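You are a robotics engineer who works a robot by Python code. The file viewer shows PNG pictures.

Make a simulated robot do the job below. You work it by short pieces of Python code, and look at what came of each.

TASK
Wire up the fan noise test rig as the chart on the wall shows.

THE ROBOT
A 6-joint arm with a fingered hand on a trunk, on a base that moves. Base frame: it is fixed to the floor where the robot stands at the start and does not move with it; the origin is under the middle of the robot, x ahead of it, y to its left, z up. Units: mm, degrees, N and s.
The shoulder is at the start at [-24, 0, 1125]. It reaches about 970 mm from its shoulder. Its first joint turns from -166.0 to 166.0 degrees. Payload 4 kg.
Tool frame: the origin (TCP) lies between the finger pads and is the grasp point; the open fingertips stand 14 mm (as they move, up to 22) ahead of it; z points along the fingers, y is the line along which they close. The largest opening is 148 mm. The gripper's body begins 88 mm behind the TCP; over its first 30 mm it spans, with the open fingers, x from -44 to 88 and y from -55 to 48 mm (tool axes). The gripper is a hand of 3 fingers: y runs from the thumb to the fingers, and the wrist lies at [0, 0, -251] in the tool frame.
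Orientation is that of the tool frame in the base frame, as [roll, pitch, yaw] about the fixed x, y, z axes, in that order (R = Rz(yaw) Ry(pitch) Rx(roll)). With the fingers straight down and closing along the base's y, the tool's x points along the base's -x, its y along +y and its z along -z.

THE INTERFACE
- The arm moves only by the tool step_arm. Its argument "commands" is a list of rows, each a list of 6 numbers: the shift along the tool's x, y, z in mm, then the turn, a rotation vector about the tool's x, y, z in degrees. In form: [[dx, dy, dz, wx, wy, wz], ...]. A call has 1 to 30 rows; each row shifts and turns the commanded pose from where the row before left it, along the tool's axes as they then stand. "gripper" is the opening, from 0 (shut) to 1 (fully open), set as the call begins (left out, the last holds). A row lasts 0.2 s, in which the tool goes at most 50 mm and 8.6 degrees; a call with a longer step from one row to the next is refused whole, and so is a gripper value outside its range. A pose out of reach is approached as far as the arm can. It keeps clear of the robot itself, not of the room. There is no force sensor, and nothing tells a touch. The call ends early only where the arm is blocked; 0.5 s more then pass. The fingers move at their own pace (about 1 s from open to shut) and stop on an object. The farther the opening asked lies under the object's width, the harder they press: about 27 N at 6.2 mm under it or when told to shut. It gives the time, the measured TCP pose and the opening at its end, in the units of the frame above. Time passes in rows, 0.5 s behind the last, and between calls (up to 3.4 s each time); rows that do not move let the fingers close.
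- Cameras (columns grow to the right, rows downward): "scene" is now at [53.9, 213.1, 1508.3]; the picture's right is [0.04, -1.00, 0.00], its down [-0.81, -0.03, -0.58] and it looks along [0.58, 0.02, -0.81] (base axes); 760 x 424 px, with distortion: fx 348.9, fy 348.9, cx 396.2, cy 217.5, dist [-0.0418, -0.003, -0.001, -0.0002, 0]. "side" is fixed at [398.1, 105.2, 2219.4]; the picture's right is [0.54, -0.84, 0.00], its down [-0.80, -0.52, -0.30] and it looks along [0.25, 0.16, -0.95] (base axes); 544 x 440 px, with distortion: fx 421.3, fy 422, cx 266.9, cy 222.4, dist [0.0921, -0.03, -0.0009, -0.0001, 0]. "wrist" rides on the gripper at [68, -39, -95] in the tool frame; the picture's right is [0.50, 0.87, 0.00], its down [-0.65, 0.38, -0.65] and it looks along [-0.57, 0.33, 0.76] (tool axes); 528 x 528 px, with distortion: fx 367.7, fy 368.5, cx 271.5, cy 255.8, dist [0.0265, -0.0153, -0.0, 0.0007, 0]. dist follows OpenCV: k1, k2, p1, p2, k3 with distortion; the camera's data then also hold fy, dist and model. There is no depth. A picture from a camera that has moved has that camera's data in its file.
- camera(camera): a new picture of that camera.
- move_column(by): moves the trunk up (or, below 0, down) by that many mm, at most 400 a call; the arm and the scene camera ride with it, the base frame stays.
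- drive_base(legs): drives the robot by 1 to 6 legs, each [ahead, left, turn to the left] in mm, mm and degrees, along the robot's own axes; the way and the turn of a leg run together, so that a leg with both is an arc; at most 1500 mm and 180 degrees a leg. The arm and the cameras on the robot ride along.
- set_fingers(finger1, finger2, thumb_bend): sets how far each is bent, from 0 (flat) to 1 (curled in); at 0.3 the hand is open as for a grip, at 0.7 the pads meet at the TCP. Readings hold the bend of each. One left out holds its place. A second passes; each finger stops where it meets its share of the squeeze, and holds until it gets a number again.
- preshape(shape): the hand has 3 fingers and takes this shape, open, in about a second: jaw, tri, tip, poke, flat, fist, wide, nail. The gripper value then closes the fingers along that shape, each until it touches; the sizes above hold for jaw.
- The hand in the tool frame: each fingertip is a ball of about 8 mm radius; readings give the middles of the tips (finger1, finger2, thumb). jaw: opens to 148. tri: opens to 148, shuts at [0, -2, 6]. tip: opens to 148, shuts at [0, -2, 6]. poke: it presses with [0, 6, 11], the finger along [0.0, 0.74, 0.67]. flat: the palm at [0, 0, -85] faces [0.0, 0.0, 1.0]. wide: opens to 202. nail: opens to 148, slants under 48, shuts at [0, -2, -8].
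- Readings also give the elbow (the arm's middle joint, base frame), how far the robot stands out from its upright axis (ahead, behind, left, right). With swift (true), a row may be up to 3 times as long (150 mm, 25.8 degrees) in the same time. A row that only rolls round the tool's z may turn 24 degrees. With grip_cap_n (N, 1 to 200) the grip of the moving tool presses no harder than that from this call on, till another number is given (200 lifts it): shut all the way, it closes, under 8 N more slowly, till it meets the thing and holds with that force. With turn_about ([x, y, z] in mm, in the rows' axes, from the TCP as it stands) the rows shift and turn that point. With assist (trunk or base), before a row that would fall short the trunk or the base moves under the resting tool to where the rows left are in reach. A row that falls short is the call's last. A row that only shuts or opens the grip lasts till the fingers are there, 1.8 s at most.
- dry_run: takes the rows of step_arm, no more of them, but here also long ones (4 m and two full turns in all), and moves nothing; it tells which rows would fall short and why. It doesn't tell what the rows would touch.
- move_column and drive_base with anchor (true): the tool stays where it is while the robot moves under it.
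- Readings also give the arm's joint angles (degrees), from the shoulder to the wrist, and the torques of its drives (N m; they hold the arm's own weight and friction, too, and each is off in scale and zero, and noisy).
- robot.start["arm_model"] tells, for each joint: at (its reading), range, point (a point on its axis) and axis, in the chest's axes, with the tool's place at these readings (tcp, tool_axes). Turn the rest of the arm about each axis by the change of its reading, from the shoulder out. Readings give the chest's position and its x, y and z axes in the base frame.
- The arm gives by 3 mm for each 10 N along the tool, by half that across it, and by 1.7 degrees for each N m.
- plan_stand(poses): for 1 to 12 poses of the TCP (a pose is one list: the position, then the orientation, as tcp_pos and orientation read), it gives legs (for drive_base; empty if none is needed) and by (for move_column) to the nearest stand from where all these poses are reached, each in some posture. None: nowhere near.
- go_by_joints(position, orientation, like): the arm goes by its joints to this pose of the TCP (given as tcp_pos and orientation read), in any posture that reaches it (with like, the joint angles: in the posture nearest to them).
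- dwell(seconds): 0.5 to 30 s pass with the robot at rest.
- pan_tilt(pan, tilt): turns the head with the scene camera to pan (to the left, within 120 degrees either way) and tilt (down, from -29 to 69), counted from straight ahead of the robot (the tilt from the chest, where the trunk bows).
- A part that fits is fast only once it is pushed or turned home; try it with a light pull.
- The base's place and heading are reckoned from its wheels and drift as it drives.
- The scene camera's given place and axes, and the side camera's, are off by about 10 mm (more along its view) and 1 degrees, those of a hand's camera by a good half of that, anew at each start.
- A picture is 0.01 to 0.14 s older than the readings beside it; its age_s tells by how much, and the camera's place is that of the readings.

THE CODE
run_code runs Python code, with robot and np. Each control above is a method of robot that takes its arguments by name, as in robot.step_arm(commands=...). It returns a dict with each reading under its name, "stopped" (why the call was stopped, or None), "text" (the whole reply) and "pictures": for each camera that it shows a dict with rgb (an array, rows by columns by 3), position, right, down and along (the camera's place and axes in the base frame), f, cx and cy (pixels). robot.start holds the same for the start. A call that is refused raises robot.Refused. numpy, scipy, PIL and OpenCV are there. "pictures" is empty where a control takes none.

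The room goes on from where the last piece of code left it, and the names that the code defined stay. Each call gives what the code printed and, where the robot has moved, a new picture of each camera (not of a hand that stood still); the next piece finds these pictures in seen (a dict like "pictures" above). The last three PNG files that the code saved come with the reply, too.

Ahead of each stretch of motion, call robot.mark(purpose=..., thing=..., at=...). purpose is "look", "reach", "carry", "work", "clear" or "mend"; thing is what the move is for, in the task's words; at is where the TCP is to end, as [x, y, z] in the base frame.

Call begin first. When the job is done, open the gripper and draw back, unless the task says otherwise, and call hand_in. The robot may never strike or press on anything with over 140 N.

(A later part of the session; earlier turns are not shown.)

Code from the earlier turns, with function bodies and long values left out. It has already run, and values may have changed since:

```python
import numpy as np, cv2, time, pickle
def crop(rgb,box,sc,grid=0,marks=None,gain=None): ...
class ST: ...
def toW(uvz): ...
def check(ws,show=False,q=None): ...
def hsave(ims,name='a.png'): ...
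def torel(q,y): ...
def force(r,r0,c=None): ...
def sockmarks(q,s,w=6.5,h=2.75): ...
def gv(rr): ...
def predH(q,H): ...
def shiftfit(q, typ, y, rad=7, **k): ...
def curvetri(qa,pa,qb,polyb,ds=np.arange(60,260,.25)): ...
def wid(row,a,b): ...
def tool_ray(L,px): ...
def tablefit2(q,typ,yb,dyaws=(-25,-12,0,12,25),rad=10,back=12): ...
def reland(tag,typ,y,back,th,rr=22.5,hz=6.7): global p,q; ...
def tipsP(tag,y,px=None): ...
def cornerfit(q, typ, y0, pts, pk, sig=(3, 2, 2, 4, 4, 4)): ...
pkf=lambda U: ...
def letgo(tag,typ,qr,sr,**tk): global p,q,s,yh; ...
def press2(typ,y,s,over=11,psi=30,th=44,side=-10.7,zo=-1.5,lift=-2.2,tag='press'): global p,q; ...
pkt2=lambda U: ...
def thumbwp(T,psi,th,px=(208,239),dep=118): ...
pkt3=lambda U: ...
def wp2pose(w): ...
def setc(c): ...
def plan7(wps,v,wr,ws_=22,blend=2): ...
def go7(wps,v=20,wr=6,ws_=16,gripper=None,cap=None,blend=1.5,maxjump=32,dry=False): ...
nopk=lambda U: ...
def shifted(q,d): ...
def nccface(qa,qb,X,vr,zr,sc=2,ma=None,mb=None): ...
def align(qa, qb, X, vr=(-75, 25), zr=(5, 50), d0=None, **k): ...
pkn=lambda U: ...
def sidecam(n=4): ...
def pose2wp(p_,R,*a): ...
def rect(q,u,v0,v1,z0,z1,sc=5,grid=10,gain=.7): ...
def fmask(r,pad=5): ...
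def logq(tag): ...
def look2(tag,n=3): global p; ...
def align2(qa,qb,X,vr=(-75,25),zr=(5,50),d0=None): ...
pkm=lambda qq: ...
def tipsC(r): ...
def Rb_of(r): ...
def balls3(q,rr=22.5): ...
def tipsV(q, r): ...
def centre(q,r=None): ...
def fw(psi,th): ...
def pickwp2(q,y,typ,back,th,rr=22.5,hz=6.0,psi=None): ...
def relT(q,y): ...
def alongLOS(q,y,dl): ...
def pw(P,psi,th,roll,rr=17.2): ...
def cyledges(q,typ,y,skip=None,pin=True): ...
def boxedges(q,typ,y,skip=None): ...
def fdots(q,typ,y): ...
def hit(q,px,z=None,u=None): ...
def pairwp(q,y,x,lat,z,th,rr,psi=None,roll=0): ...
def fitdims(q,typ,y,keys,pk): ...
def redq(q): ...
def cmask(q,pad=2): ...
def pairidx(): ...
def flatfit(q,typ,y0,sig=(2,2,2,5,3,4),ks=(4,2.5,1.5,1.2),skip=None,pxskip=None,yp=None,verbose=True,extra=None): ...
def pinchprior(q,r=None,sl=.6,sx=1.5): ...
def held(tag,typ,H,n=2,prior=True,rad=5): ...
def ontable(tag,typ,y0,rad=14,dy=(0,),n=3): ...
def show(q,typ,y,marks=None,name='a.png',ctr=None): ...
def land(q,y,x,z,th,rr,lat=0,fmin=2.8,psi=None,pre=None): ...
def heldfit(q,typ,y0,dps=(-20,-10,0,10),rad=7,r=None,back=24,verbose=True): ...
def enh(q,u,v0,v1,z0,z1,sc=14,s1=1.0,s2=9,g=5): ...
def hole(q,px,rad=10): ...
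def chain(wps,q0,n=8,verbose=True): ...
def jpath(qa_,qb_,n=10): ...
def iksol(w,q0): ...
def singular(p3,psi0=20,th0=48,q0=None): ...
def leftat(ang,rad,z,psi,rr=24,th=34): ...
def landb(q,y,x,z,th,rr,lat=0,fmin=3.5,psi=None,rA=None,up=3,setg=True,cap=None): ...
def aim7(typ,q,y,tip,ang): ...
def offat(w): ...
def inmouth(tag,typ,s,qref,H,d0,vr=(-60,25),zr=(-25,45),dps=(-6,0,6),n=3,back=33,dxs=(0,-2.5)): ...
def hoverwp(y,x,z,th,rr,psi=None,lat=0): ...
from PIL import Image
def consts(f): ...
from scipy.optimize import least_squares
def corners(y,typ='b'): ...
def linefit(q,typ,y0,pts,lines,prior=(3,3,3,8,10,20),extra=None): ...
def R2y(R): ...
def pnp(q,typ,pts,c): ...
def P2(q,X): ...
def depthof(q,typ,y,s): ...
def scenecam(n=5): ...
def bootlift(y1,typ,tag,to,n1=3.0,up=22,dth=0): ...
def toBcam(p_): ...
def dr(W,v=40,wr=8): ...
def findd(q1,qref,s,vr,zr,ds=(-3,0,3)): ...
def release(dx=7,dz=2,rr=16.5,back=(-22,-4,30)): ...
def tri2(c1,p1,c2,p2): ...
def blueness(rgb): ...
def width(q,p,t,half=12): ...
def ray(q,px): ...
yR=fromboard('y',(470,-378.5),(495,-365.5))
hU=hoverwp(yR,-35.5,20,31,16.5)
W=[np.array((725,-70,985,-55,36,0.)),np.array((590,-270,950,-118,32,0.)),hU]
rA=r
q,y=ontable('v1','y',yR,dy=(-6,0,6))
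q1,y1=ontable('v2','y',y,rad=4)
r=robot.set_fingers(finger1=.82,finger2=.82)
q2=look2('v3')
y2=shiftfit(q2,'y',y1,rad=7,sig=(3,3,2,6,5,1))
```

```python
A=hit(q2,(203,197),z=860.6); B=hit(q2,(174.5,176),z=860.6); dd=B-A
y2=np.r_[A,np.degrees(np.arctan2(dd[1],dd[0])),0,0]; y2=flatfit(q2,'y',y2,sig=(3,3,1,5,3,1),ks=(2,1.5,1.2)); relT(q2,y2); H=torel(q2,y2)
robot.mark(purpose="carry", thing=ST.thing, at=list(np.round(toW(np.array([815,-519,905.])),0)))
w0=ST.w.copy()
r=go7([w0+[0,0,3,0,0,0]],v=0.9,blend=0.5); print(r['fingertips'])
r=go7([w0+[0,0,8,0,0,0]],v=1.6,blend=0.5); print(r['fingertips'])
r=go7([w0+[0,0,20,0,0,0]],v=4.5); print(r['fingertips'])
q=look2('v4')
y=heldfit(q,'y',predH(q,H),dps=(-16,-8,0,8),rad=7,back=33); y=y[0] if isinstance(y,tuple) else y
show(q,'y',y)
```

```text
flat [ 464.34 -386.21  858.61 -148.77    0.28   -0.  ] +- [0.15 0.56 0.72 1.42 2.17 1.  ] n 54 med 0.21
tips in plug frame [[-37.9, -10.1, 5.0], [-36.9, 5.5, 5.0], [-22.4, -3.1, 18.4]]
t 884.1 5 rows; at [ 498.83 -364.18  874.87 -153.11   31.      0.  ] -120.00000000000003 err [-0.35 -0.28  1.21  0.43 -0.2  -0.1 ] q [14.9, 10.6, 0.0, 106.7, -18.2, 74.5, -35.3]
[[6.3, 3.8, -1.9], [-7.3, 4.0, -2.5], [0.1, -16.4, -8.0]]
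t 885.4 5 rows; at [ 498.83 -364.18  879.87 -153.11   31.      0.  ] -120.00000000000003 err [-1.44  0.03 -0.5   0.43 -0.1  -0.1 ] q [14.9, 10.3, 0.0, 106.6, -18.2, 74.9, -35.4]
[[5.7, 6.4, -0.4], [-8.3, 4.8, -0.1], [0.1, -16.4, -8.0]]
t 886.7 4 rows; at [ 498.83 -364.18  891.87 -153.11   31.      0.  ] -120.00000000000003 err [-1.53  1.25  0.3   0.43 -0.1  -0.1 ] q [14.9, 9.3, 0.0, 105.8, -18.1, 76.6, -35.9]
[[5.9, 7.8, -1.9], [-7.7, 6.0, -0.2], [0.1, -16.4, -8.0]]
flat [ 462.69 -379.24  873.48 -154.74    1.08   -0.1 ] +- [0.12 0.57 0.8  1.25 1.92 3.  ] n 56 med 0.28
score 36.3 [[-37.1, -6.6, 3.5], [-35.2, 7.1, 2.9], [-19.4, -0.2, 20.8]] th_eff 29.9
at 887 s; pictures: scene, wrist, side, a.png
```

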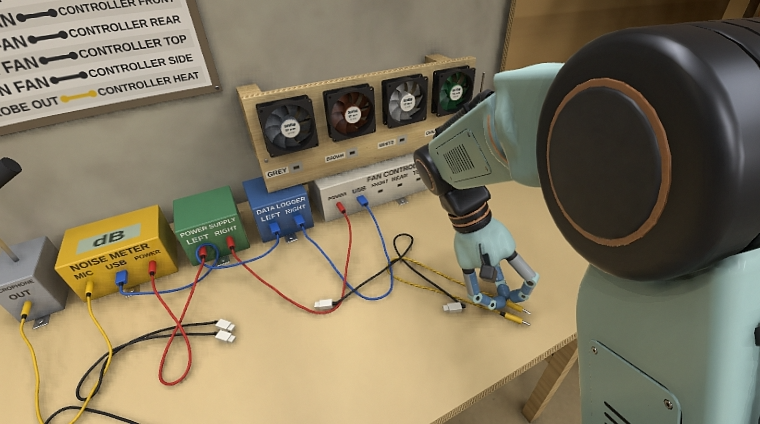

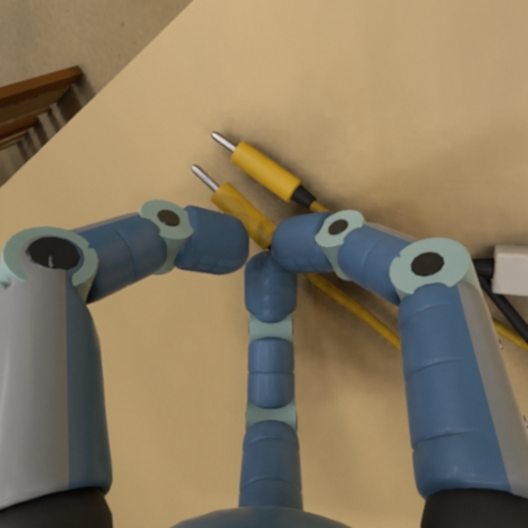

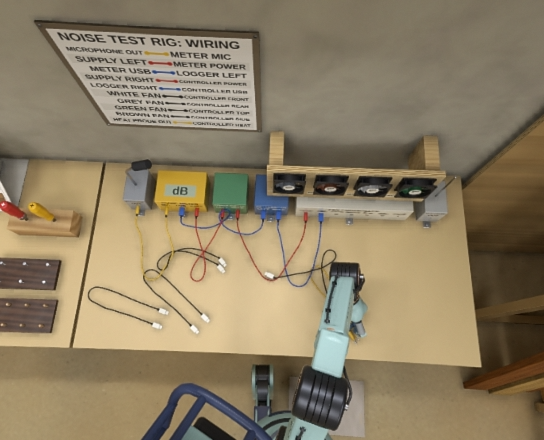

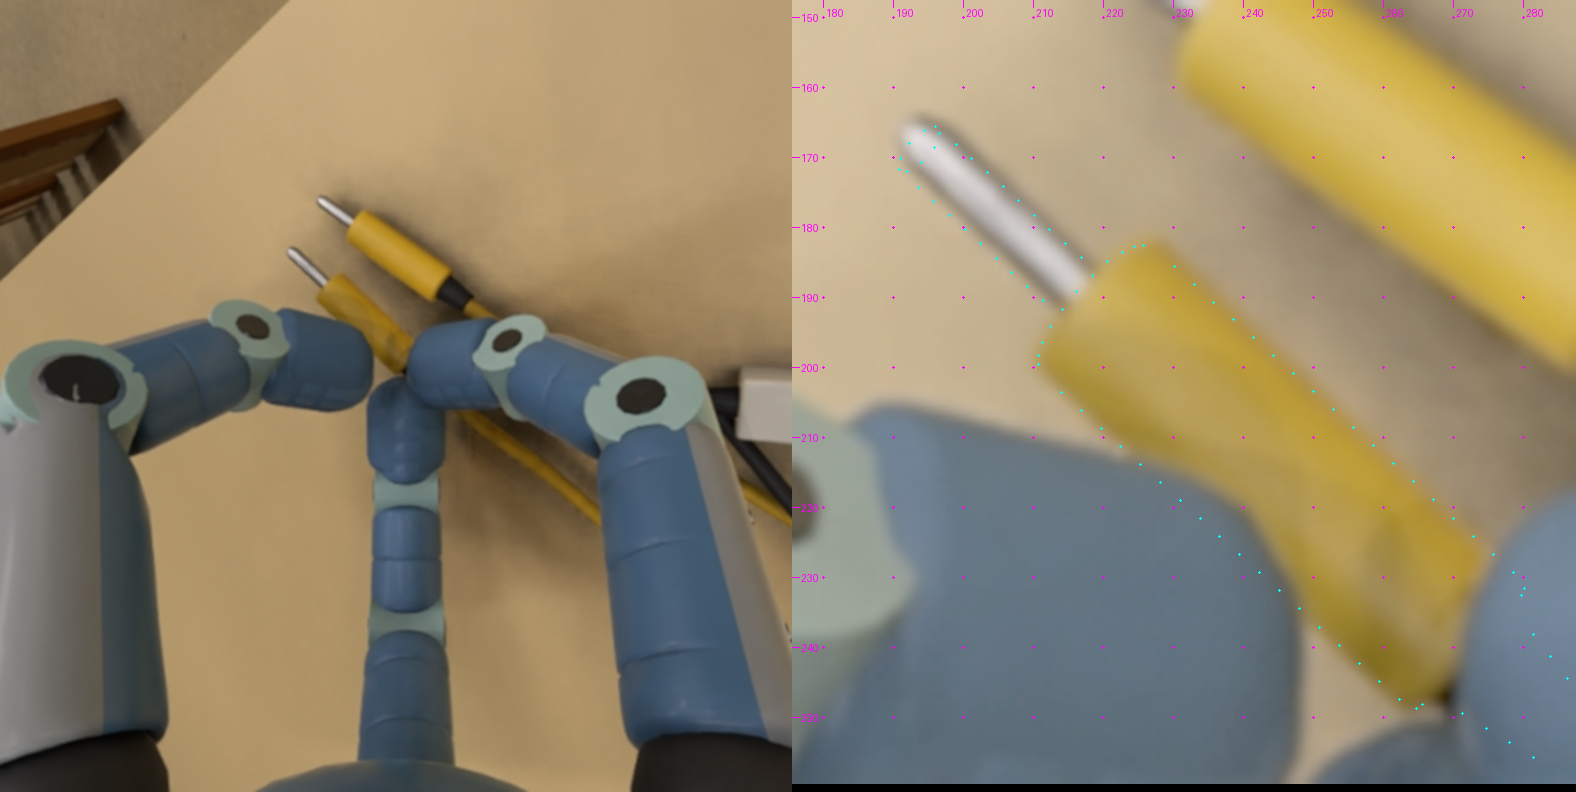

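```python
H=torel(q,y)
sCH=np.array([853.3,-519.5,896.3])
S,_=singular(np.array([670,-495,950.]),psi0=-35,th0=50,q0=[30,3,0,114,-87,2,-90]); print(S)
dS=np.array([22,-4,0,15,0,0.])
wA=aim7('y',q,y,sCH+[-28,0,4],(-.6,3,0)); print(np.round(wA,1))
W1=[np.array(w,float) for w in [(512,-395,912,-135,32,0),(575,-465,932,-88,40,0)]]+[S-dS]
W2=[S+dS,np.array((745,-512,930,-6,40,0.)),wA]
P=plan7(W1+W2,14,5); c=check(P); print(c[:2]); print(np.round(np.array(c[2])[::3]).astype(int))
P=dr(W1+W2,18,6.5)
```

```text
[ 670.   -495.    950.    -36.23   50.39    0.  ]
[ 773.3 -519.   917.     1.    32.8    0. ]
(np.float64(8.172589494729187e-12), np.float64(10.788513791557051))
[[  15    9    0  105  -19   77  -38]
 [  15    7    0  106  -25   74  -49]
 [  14    7    0  106  -32   69  -58]
 [  14    5    0  108  -39   62  -67]
 [  16    4    0  111  -45   52  -76]
 [  18    2    0  113  -53   42  -82]
 [  20    1    0  116  -63   30  -84]
 [  24    1    0  117  -78   16  -82]
 [  30    3    0  116  -86   -1  -87]
 [  36    7    0  111  -95  -17  -89]
 [  37   15    0   97 -123  -29  -70]
 [  36   25    0   79 -140  -43  -59]]
27 [ 0.  12.4] q1 min 14.0 every row is in reach
at 888 s; pictures: scene, wrist, side
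```

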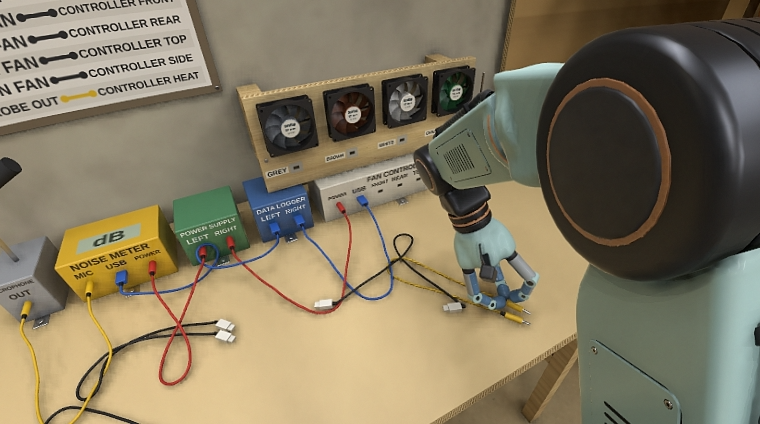

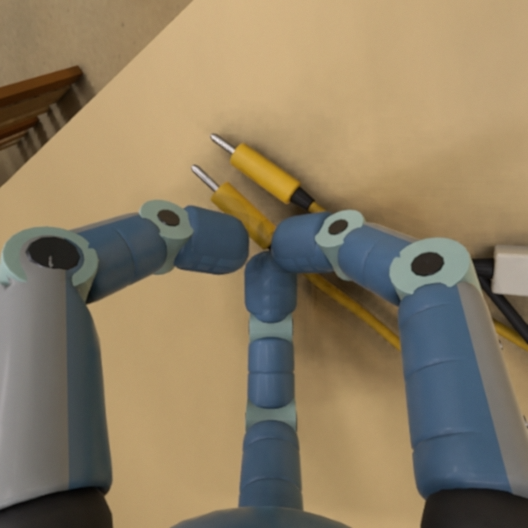

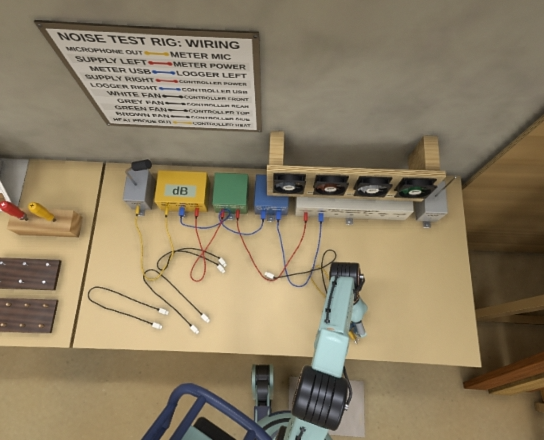

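```python
r=go7(W1+W2,v=15,wr=5.5); rB=r; print(r['fingertips'])
q=look2('v5')
y=heldfit(q,'y',predH(q,H),dps=(-16,-8,0,8),rad=7,back=33); y=y[0] if isinstance(y,tuple) else y
show(q,'y',y)
rect(q,853.3,-640,-400,850,1050,sc=5).save('b.png')
```

```text
t 895.3 32 rows; at [ 773.26 -519.03  917.      1.04   32.78    0.  ] -120.00000000000003 err [-1.44  0.41  0.01 -0.02  0.22  0.  ] q [36.1, 26.7, 0.0, 75.8, -141.8, -45.4, -58.2]
[[5.1, 7.9, -0.5], [-8.9, 5.8, 0.0], [0.1, -16.4, -8.0]]
flat [ 807.94 -524.98  904.95  -15.49   12.77    0.05] +- [0.31 0.58 0.92 1.3  1.81 3.  ] n 67 med 0.10
score 39.8 [[-34.4, -7.2, 3.0], [-36.2, 6.8, 4.1], [-16.2, 2.2, 18.9]] th_eff 20.0
at 895 s; pictures: scene, wrist, side, a.png, b.png
```

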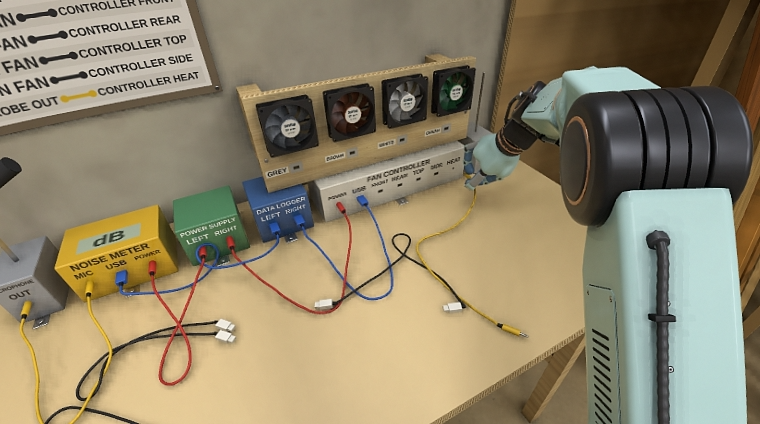

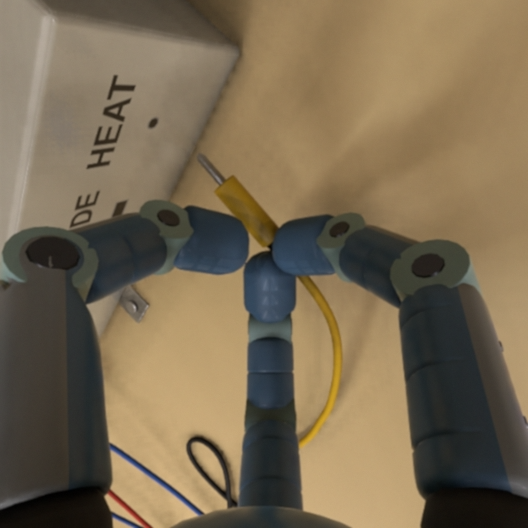

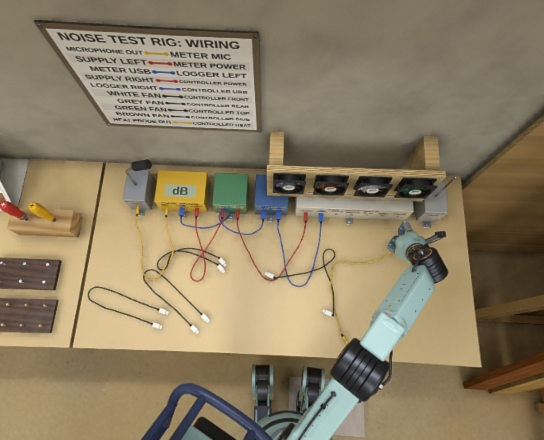

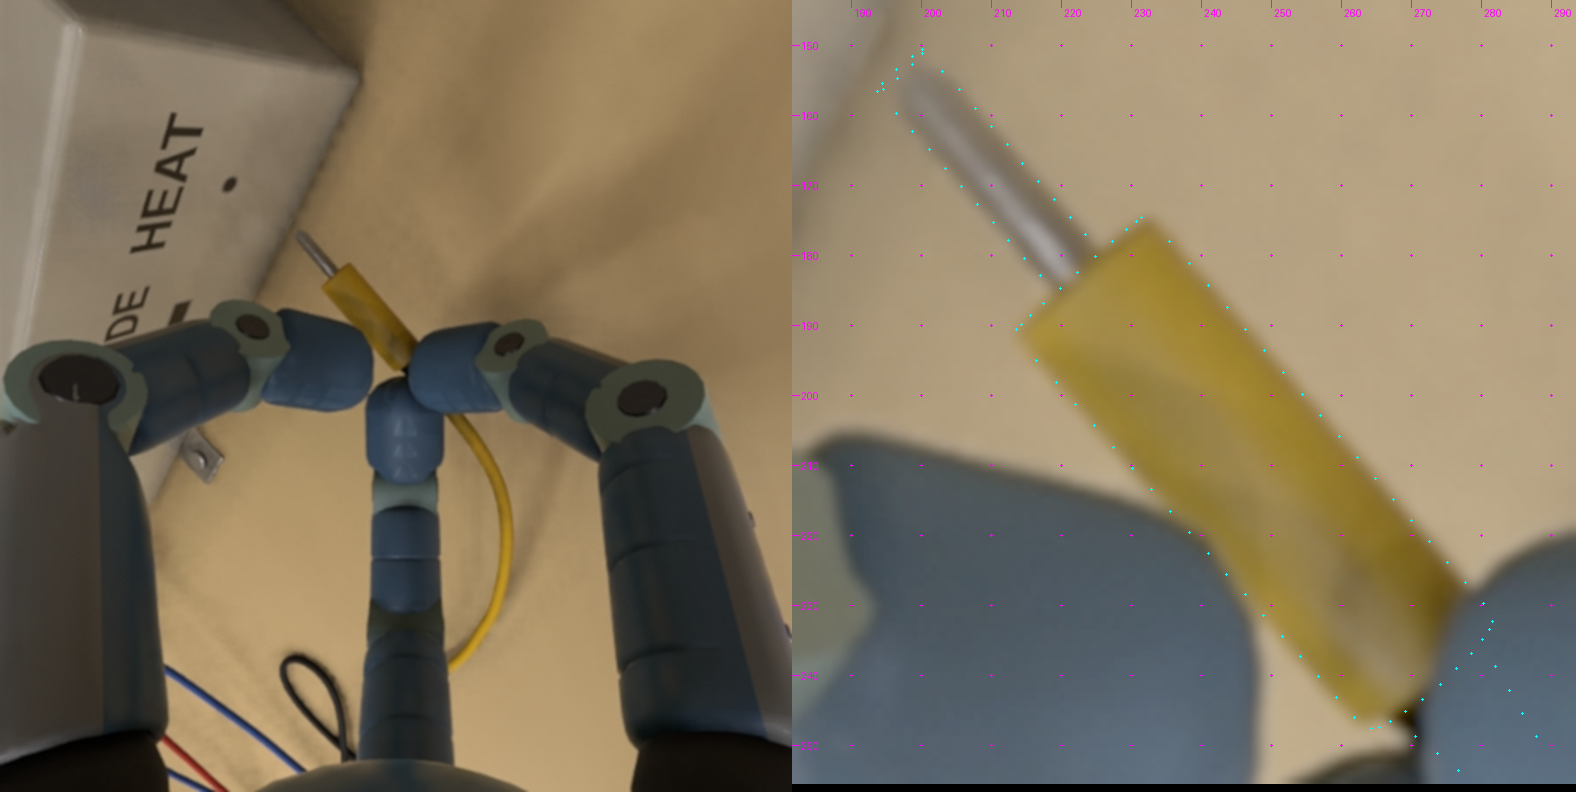

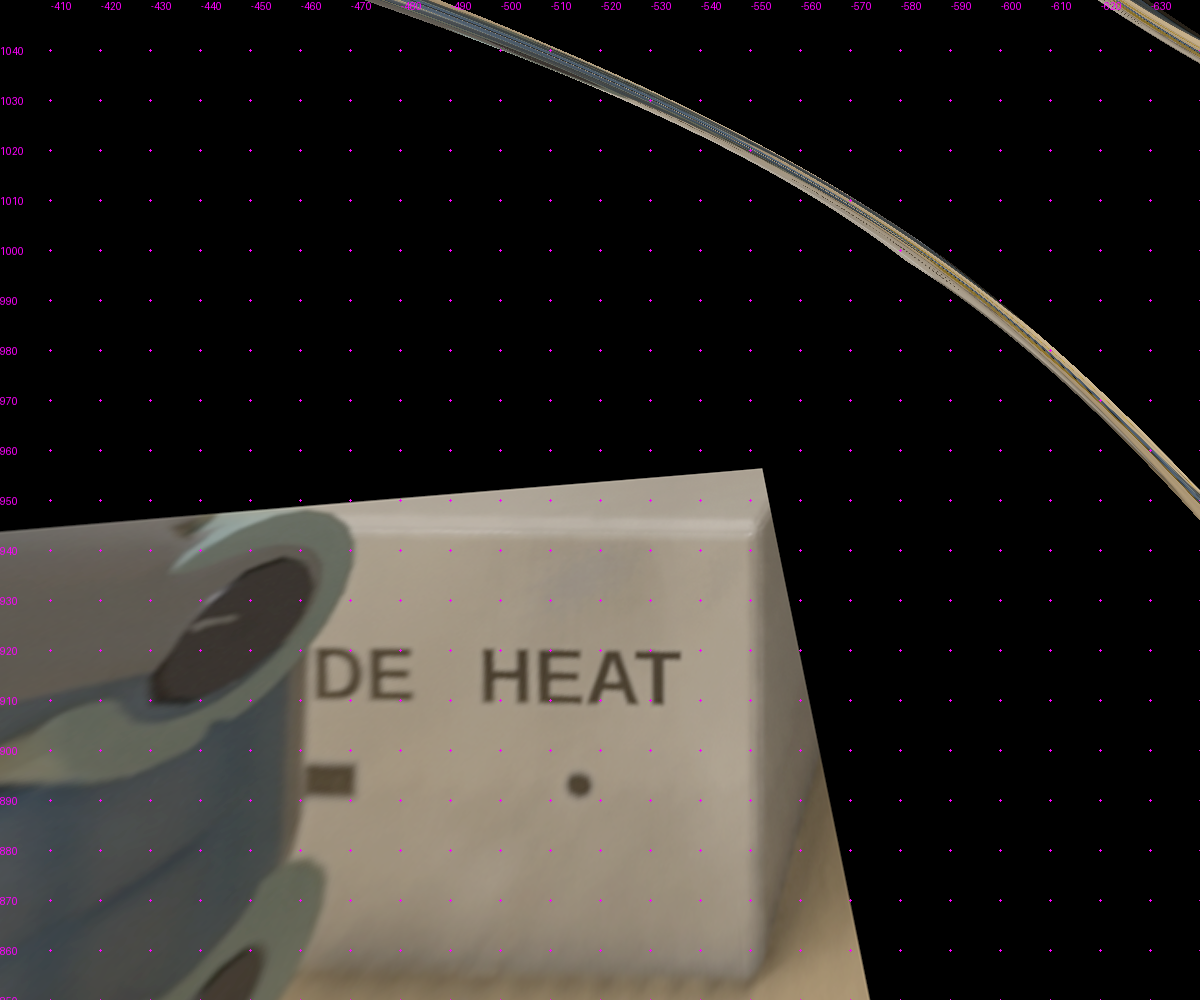

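```python
qCH=q; px=hole(q,P2(q,(853.3,-515.8,893.1)),rad=7); print(px,P2(q,(853.3,-515.8,893.1)))
sCH=hit(q,px,u=852.4); print(sCH)
H=torel(q,y)
wA=aim7('y',q,y,sCH+[-10,0,0],(-.6,3,0)); print(np.round(wA,1))
P=dr([wA],5,3); c=check(P); print(np.round(c[2][-1]))
```

```text
[152.75 122.63] [152.71 122.6 ]
[ 852.4  -516.53  894.25]
[ 795.2 -518.5  911.8   15.5   22.6    0. ]
7 [0.  4.5] q1 min 34.0 every row is in reach

[  34.   39.    0.   50. -154.  -67.  -57.]
at 895 s; pictures: scene, wrist, side
```

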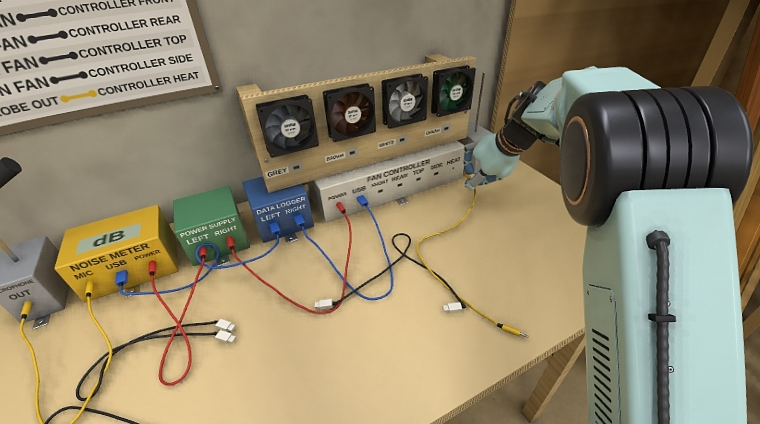

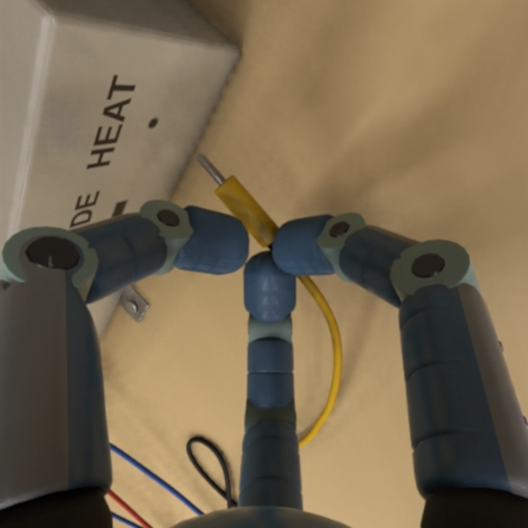

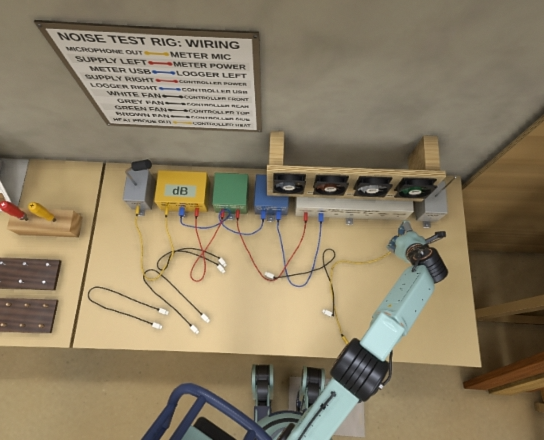

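```python
r=go7([wA],v=5,wr=3); rB=r; print(r['fingertips'])
q,y,d=inmouth('v6','y',sCH,qCH,H,None,vr=(-32,45),zr=(-25,48),dps=(-8,-4,0,4))
show(q,'y',y,marks=sockmarks(q,sCH,2.2,2.2))
```

```text
t 897.2 7 rows; at [ 795.25 -518.54  911.79   15.53   22.6     0.  ] -120.00000000000003 err [-3.13 -2.35  0.4   0.19  0.    0.2 ] q [34.5, 39.0, 0.0, 50.3, -153.5, -67.4, -57.6]
[[5.1, 7.9, -0.5], [-9.5, 5.2, -0.3], [0.1, -16.4, -8.0]]
track [ 3.91 -5.51] ncc 0.69 area 5179
align [ 1.47 -0.57  1.13] ncc 0.815
plug [-3.8   7.39 -2.68] tip-socket [-10.36  -3.42   4.79] score 39.2 [[-33.4, -8.1, 4.0], [-35.7, 6.5, 5.9], [-14.7, 2.5, 18.5]] [  5.1   7.9  -0.5  -9.5   5.2  -0.3   0.1 -16.4  -8. ]
at 897 s; pictures: scene, wrist, side, a.png
```

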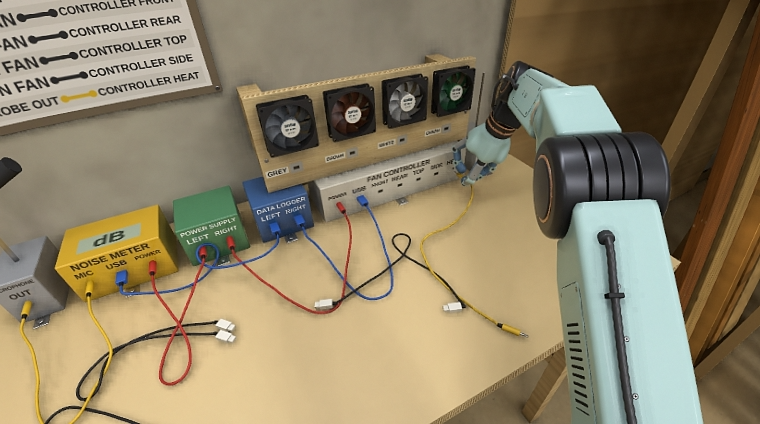

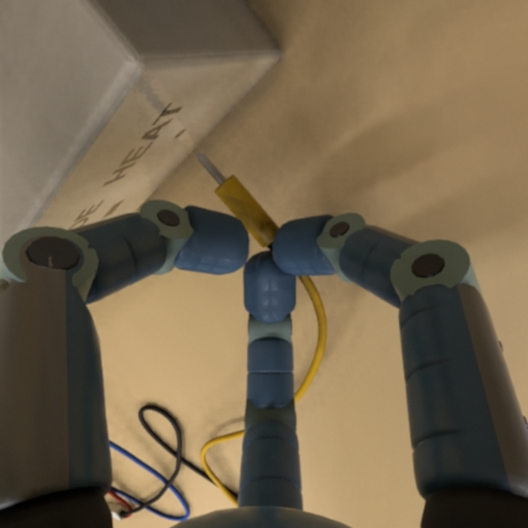

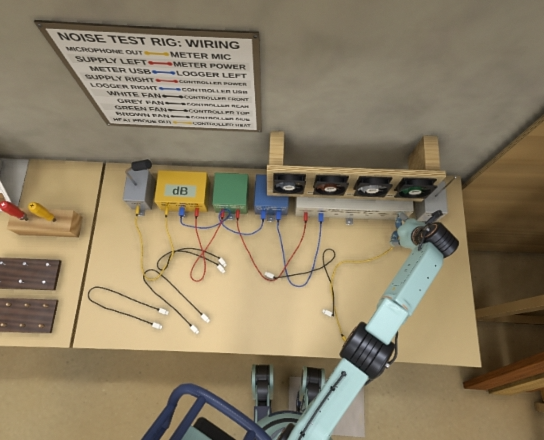

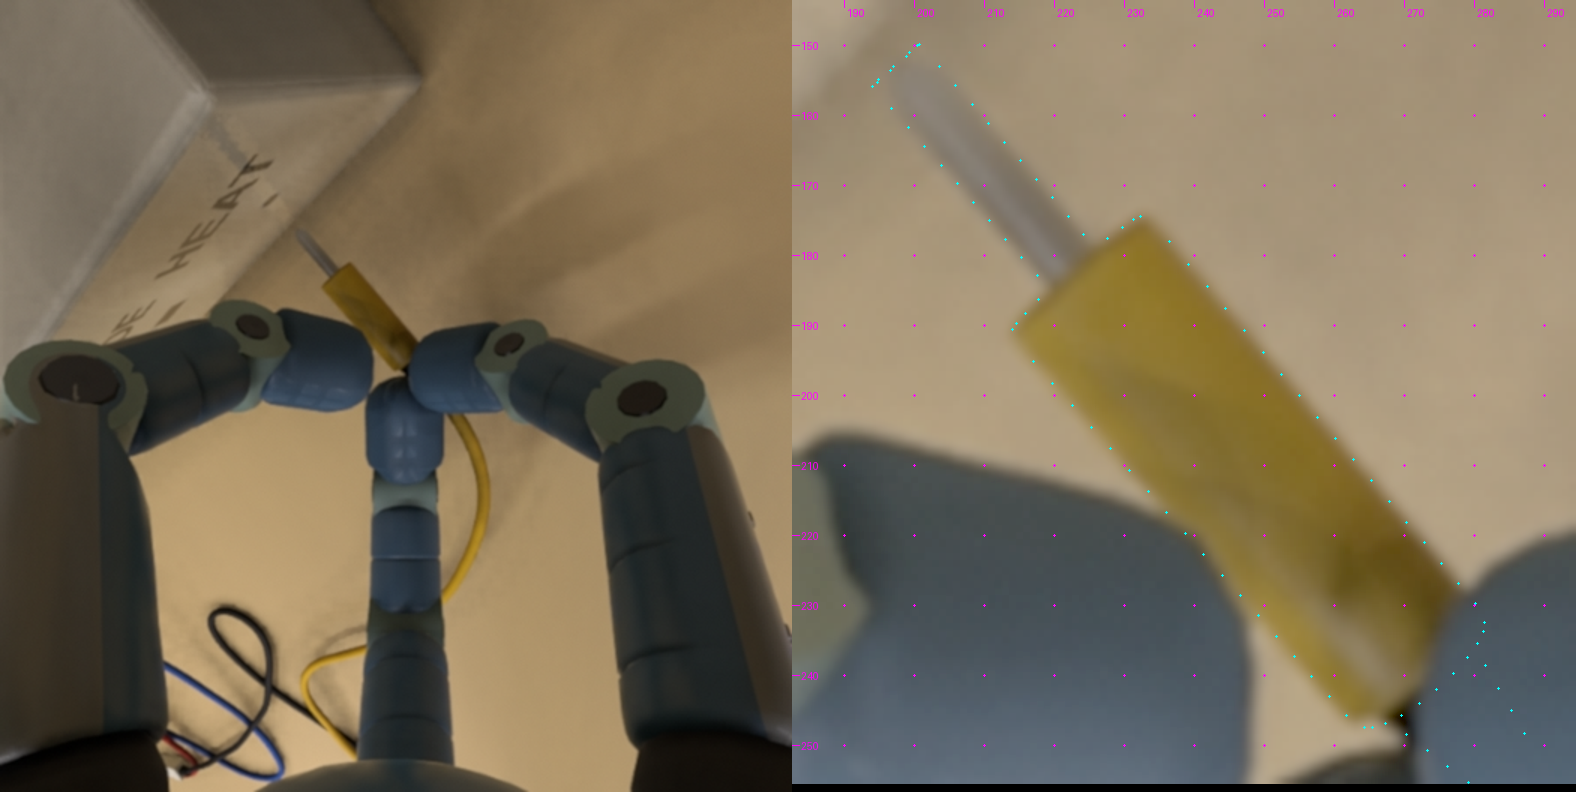

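```python
ims=[robot.camera(camera='scene')['pictures']['scene'] for i in range(10)]
ps=dict(ims[-1]); ps['rgb']=np.clip(np.mean([p_['rgb'].astype(np.float32) for p_ in ims],0),0,255).astype(np.uint8)
crop(ps['rgb'],(430,145,500,200),16,grid=5).save('a.png')
q6=look2('v7',n=6)
crop(q6['rgb'],(120,60,290,260),5.5,grid=10,gain=0.7).save('b.png')
```

```text
at 897 s; pictures: a.png, b.png
```

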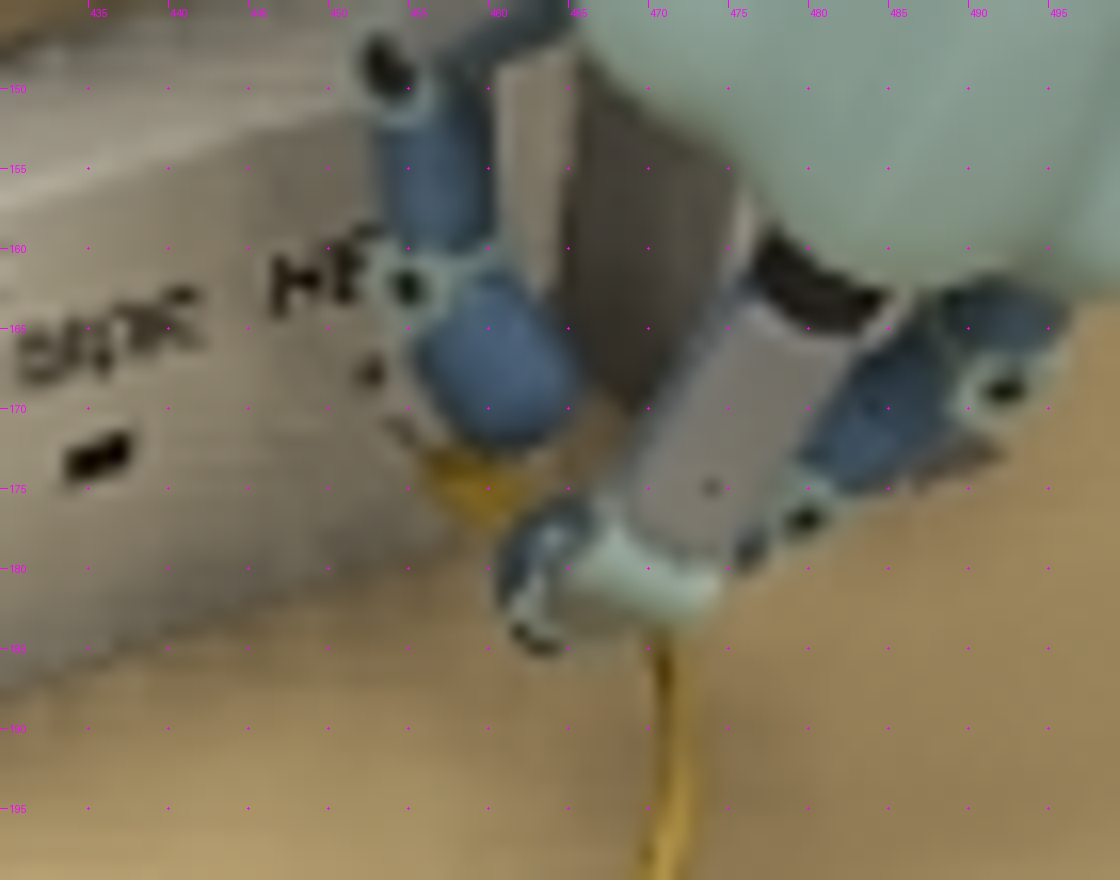

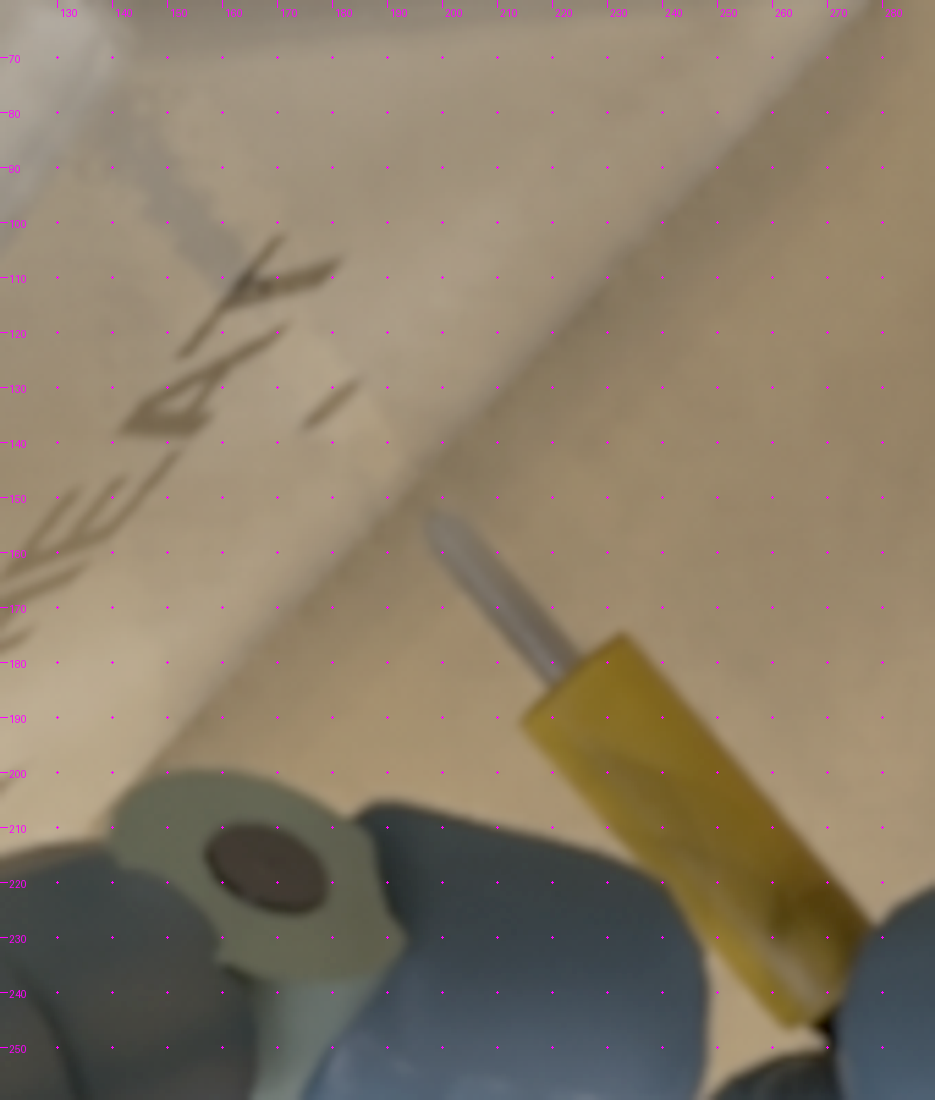

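```python
def scenecam(n=8):
    ims=[robot.camera(camera='scene')['pictures']['scene'] for i in range(n)]
    ps=dict(ims[-1]); ps['rgb']=np.clip(np.mean([p_['rgb'].astype(np.float32) for p_ in ims],0),0,255).astype(np.uint8); return ps
pb_=toBcam(ps)
def two(qw,hw,pw_,qs,hs,p_s,s,ws=1.0):
    # anchor each camera on the hole pixel
    ow=np.array(hw)-P2(qw,s); os_=np.array(hs)-P2(qs,s)
    f=lambda e:np.r_[(P2(qw,s+e)+ow-pw_)/0.6,(P2(qs,s+e)+os_-p_s)/0.3*ws]
    o=least_squares(f,[-10,0,0.]); print(np.round(o.x,2),'res',np.round(o.fun,1),'anchor',np.round(ow,1),np.round(os_,1)); return o.x
two(q6,(179.7,133.2),(198,152.5),pb_,(452.7,167.8),(453.7,170.4),sCH)
two(q6,(179.7,133.2),(223.3,182.5),pb_,(452.7,167.8),(456.5,173.2),sCH)
for e in [(-10,0,0),(-10,-3.4,4.8),(-23.2,0,0),(-23.2,-2.5,3)]: print(e,np.round(P2(pb_,sCH+e)-P2(pb_,sCH)+[452.7,167.8],2),np.round(P2(q6,sCH+e)-P2(q6,sCH)+[179.7,133.2],1))
f=ps['rgb'].astype(float); g=f.mean(2)
np.set_printoptions(linewidth=220); print(np.arange(449,462)); print(np.round(g[165:177,449:462]).astype(int))
print(np.round((f[...,0]-f[...,2])[169:179,452:464]).astype(int))
```

```text
[-8.28  1.57 -3.41] res [-0.4 -0.1  1.2  0.9] anchor [4.3 4.5] [-0.7  3.7]
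[-22.2    2.24  -4.32] res [-0.9 -0.1  2.5  1.7] anchor [4.3 4.5] [-0.7  3.7]
(-10, 0, 0) [455.14 169.65] [198.7 155.7]
(-10, -3.4, 4.8) [456.46 167.62] [197.5 152.8]
(-23.2, 0, 0) [458.42 172.15] [223.  184.4]
(-23.2, -2.5, 3) [459.38 170.83] [223.6 182.9]
[449 450 451 452 453 454 455 456 457 458 459 460 461]
[[103 107 106 104 107 117 116  97  84  84  93  94  92]
 [ 99 104 106 108 110 118  94  67  75  84  90  93  95]
 [103  99 102  89  69 104  84  54  71  80  85  89  94]
 [105 101  98  66  41 103  97  61  61  73  80  85  89]
 [107 106  99  88  87 113 111  86  61  65  74  82  87]
 [105 105 104 102 106 112 113 106  65  54  69  77  78]
 [112 107 103 105 100  78  82 110  93  58  58  67  66]
 [101 102 103 100 106  97  68  89  96  64  43  49  47]
 [102 101 102 100 102 110  98  71  57  62  64  49  63]
 [100 103 100 101 100  98  99  80  60  60  65  68  80]
 [100 102 100 101 101  96  94  82  77  84  85  80  84]
 [ 99 100  99  95  94  93  92  94  82  78  83  84  78]]
[[ 22  22  20  14   2 -13 -26 -35 -39 -41 -41 -40]
 [ 23  23  22  19  11  -2 -17 -28 -34 -37 -38 -35]
 [ 25  25  23  21  17  11  -2 -16 -25 -28 -28 -23]
 [ 26  25  24  24  27  29  23   9  -3 -10  -9  -3]
 [ 26  26  26  30  39  50  52  44  31  22  20  24]
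 [ 25  25  27  32  47  64  74  74  67  57  49  43]
 [ 24  24  25  31  44  63  78  87  89  80  65  47]
 [ 23  22  23  26  35  50  67  83  89  79  56  31]
 [ 22  21  22  23  27  35  48  64  71  57  28   4]
 [ 20  21  21  23  25  29  37  47  47  27   1 -12]]
at 897 s; pictures: none, as the robot has not moved
```

```python
robot.mark(purpose="work", thing="second yellow cable's plug into CONTROLLER HEAT", at=list(np.round(toW(ST.w[:3]+[22,-2,3]),0)))
r=go7([ST.w+[5.3,-1.7,3.2,0,0,0]],v=2.2); print(r['fingertips'],force(r,rB)[0])
ps=scenecam(10); pb_=toBcam(ps); q6=look2('v8',n=5)
hsave([crop(ps['rgb'],(440,155,475,190),24,grid=5),crop(q6['rgb'],(160,110,244,194),10,grid=10,gain=0.7)])
f=ps['rgb'].astype(float); g=f.mean(2); print(np.arange(449,462)); print(np.round(g[163:175,449:462]).astype(int))
```

```text
t 898.4 4 rows; at [ 800.55 -520.24  914.99   15.53   22.6     0.  ] -120.00000000000003 err [-0.94 -1.16  0.19  0.19  0.1   0.2 ] q [34.3, 40.6, 0.0, 46.9, -153.8, -68.9, -56.6]
[[5.1, 7.9, -0.5], [-9.5, 5.2, -0.3], [0.1, -16.4, -8.0]] [-0.83 -0.19  0.88]
[449 450 451 452 453 454 455 456 457 458 459 460 461]
[[ 68  74  28  72 104 122 105  77  81  91  96  92 102]
 [ 94 103 100  93  90  85  74  77  86  89  95  98 100]
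 [ 98  93  94  94  94  76  58  72  81  85  90  97  99]
 [100  89  94  95  94  86  61  63  75  81  87  93  99]
 [100  90  95  80  56  85  79  60  68  76  83  89  92]
 [ 99  93  91  61  38  88  96  69  59  71  79  81  80]
 [ 97  96  95  84  67  73  92  78  56  60  68  67  68]
 [ 98  96  96  99  91  75  70  73  62  49  50  48  50]
 [ 99  96  99 103  98  97  75  59  67  64  67  55  63]
 [ 99  93  96  95  90  91  80  59  64  69  72  79  88]
 [102  98 101 102  96  91  80  70  76  78  85  92  97]
 [100  98  99 101  98  95  94  83  77  84  93  93  95]]
at 898 s; pictures: scene, wrist, side, a.png
```

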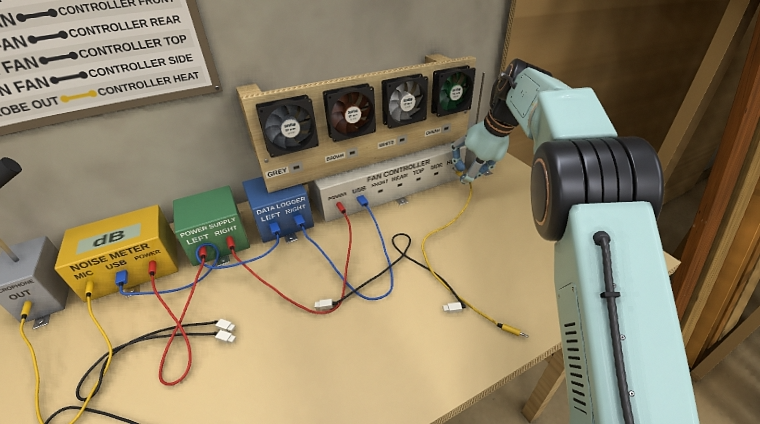

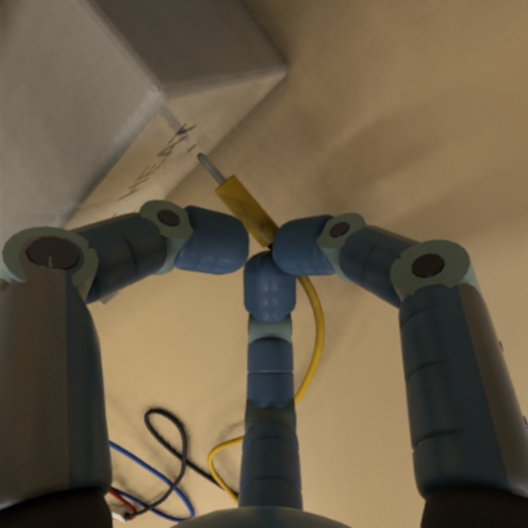

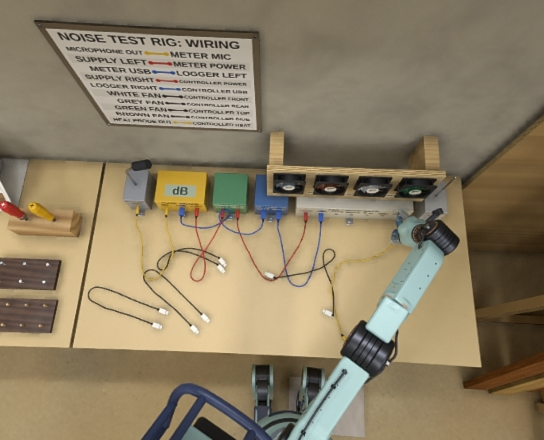

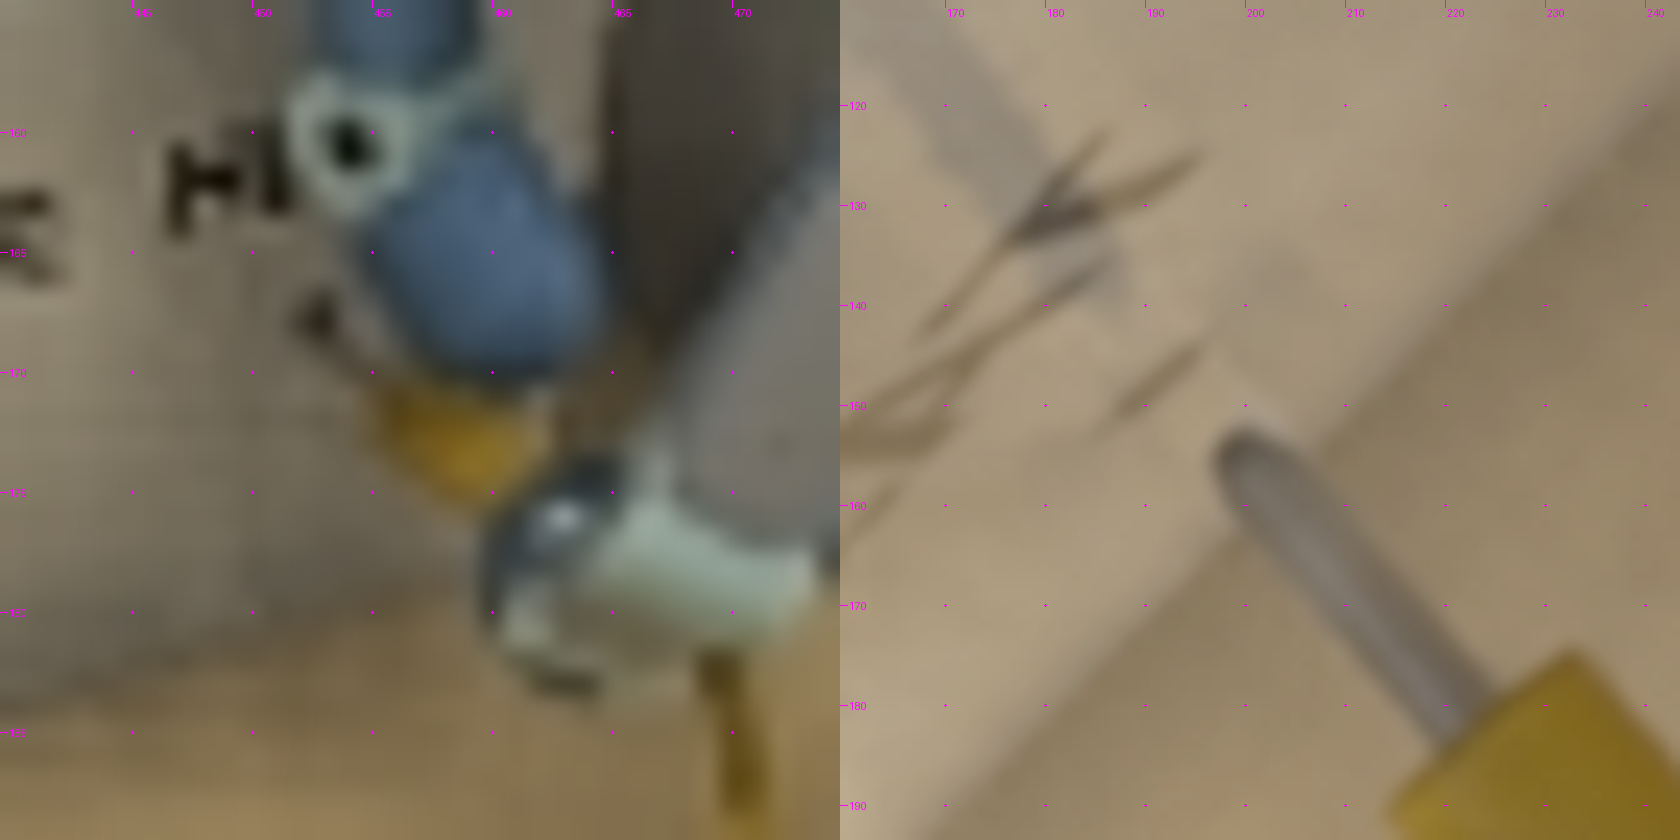

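```python
import time, inspect
q=look2('ch_a',4); qs=scenecam(10)
a=crop(q['rgb'],(160,115,250,205),9,grid=10,gain=.7)
b=crop(qs['rgb'],(430,145,480,195),16,grid=5,gain=.7)
hsave([a,b],'a.png')
hsave([Image.fromarray(q['rgb']),Image.fromarray(qs['rgb'])],'b.png')
print(force(ST.r,rB)[0], ST.r['fingertips'])
```

```text
[-0.83 -0.19  0.88] [[5.1, 7.9, -0.5], [-9.5, 5.2, -0.3], [0.1, -16.4, -8.0]]
at 898 s; pictures: a.png, b.png
```

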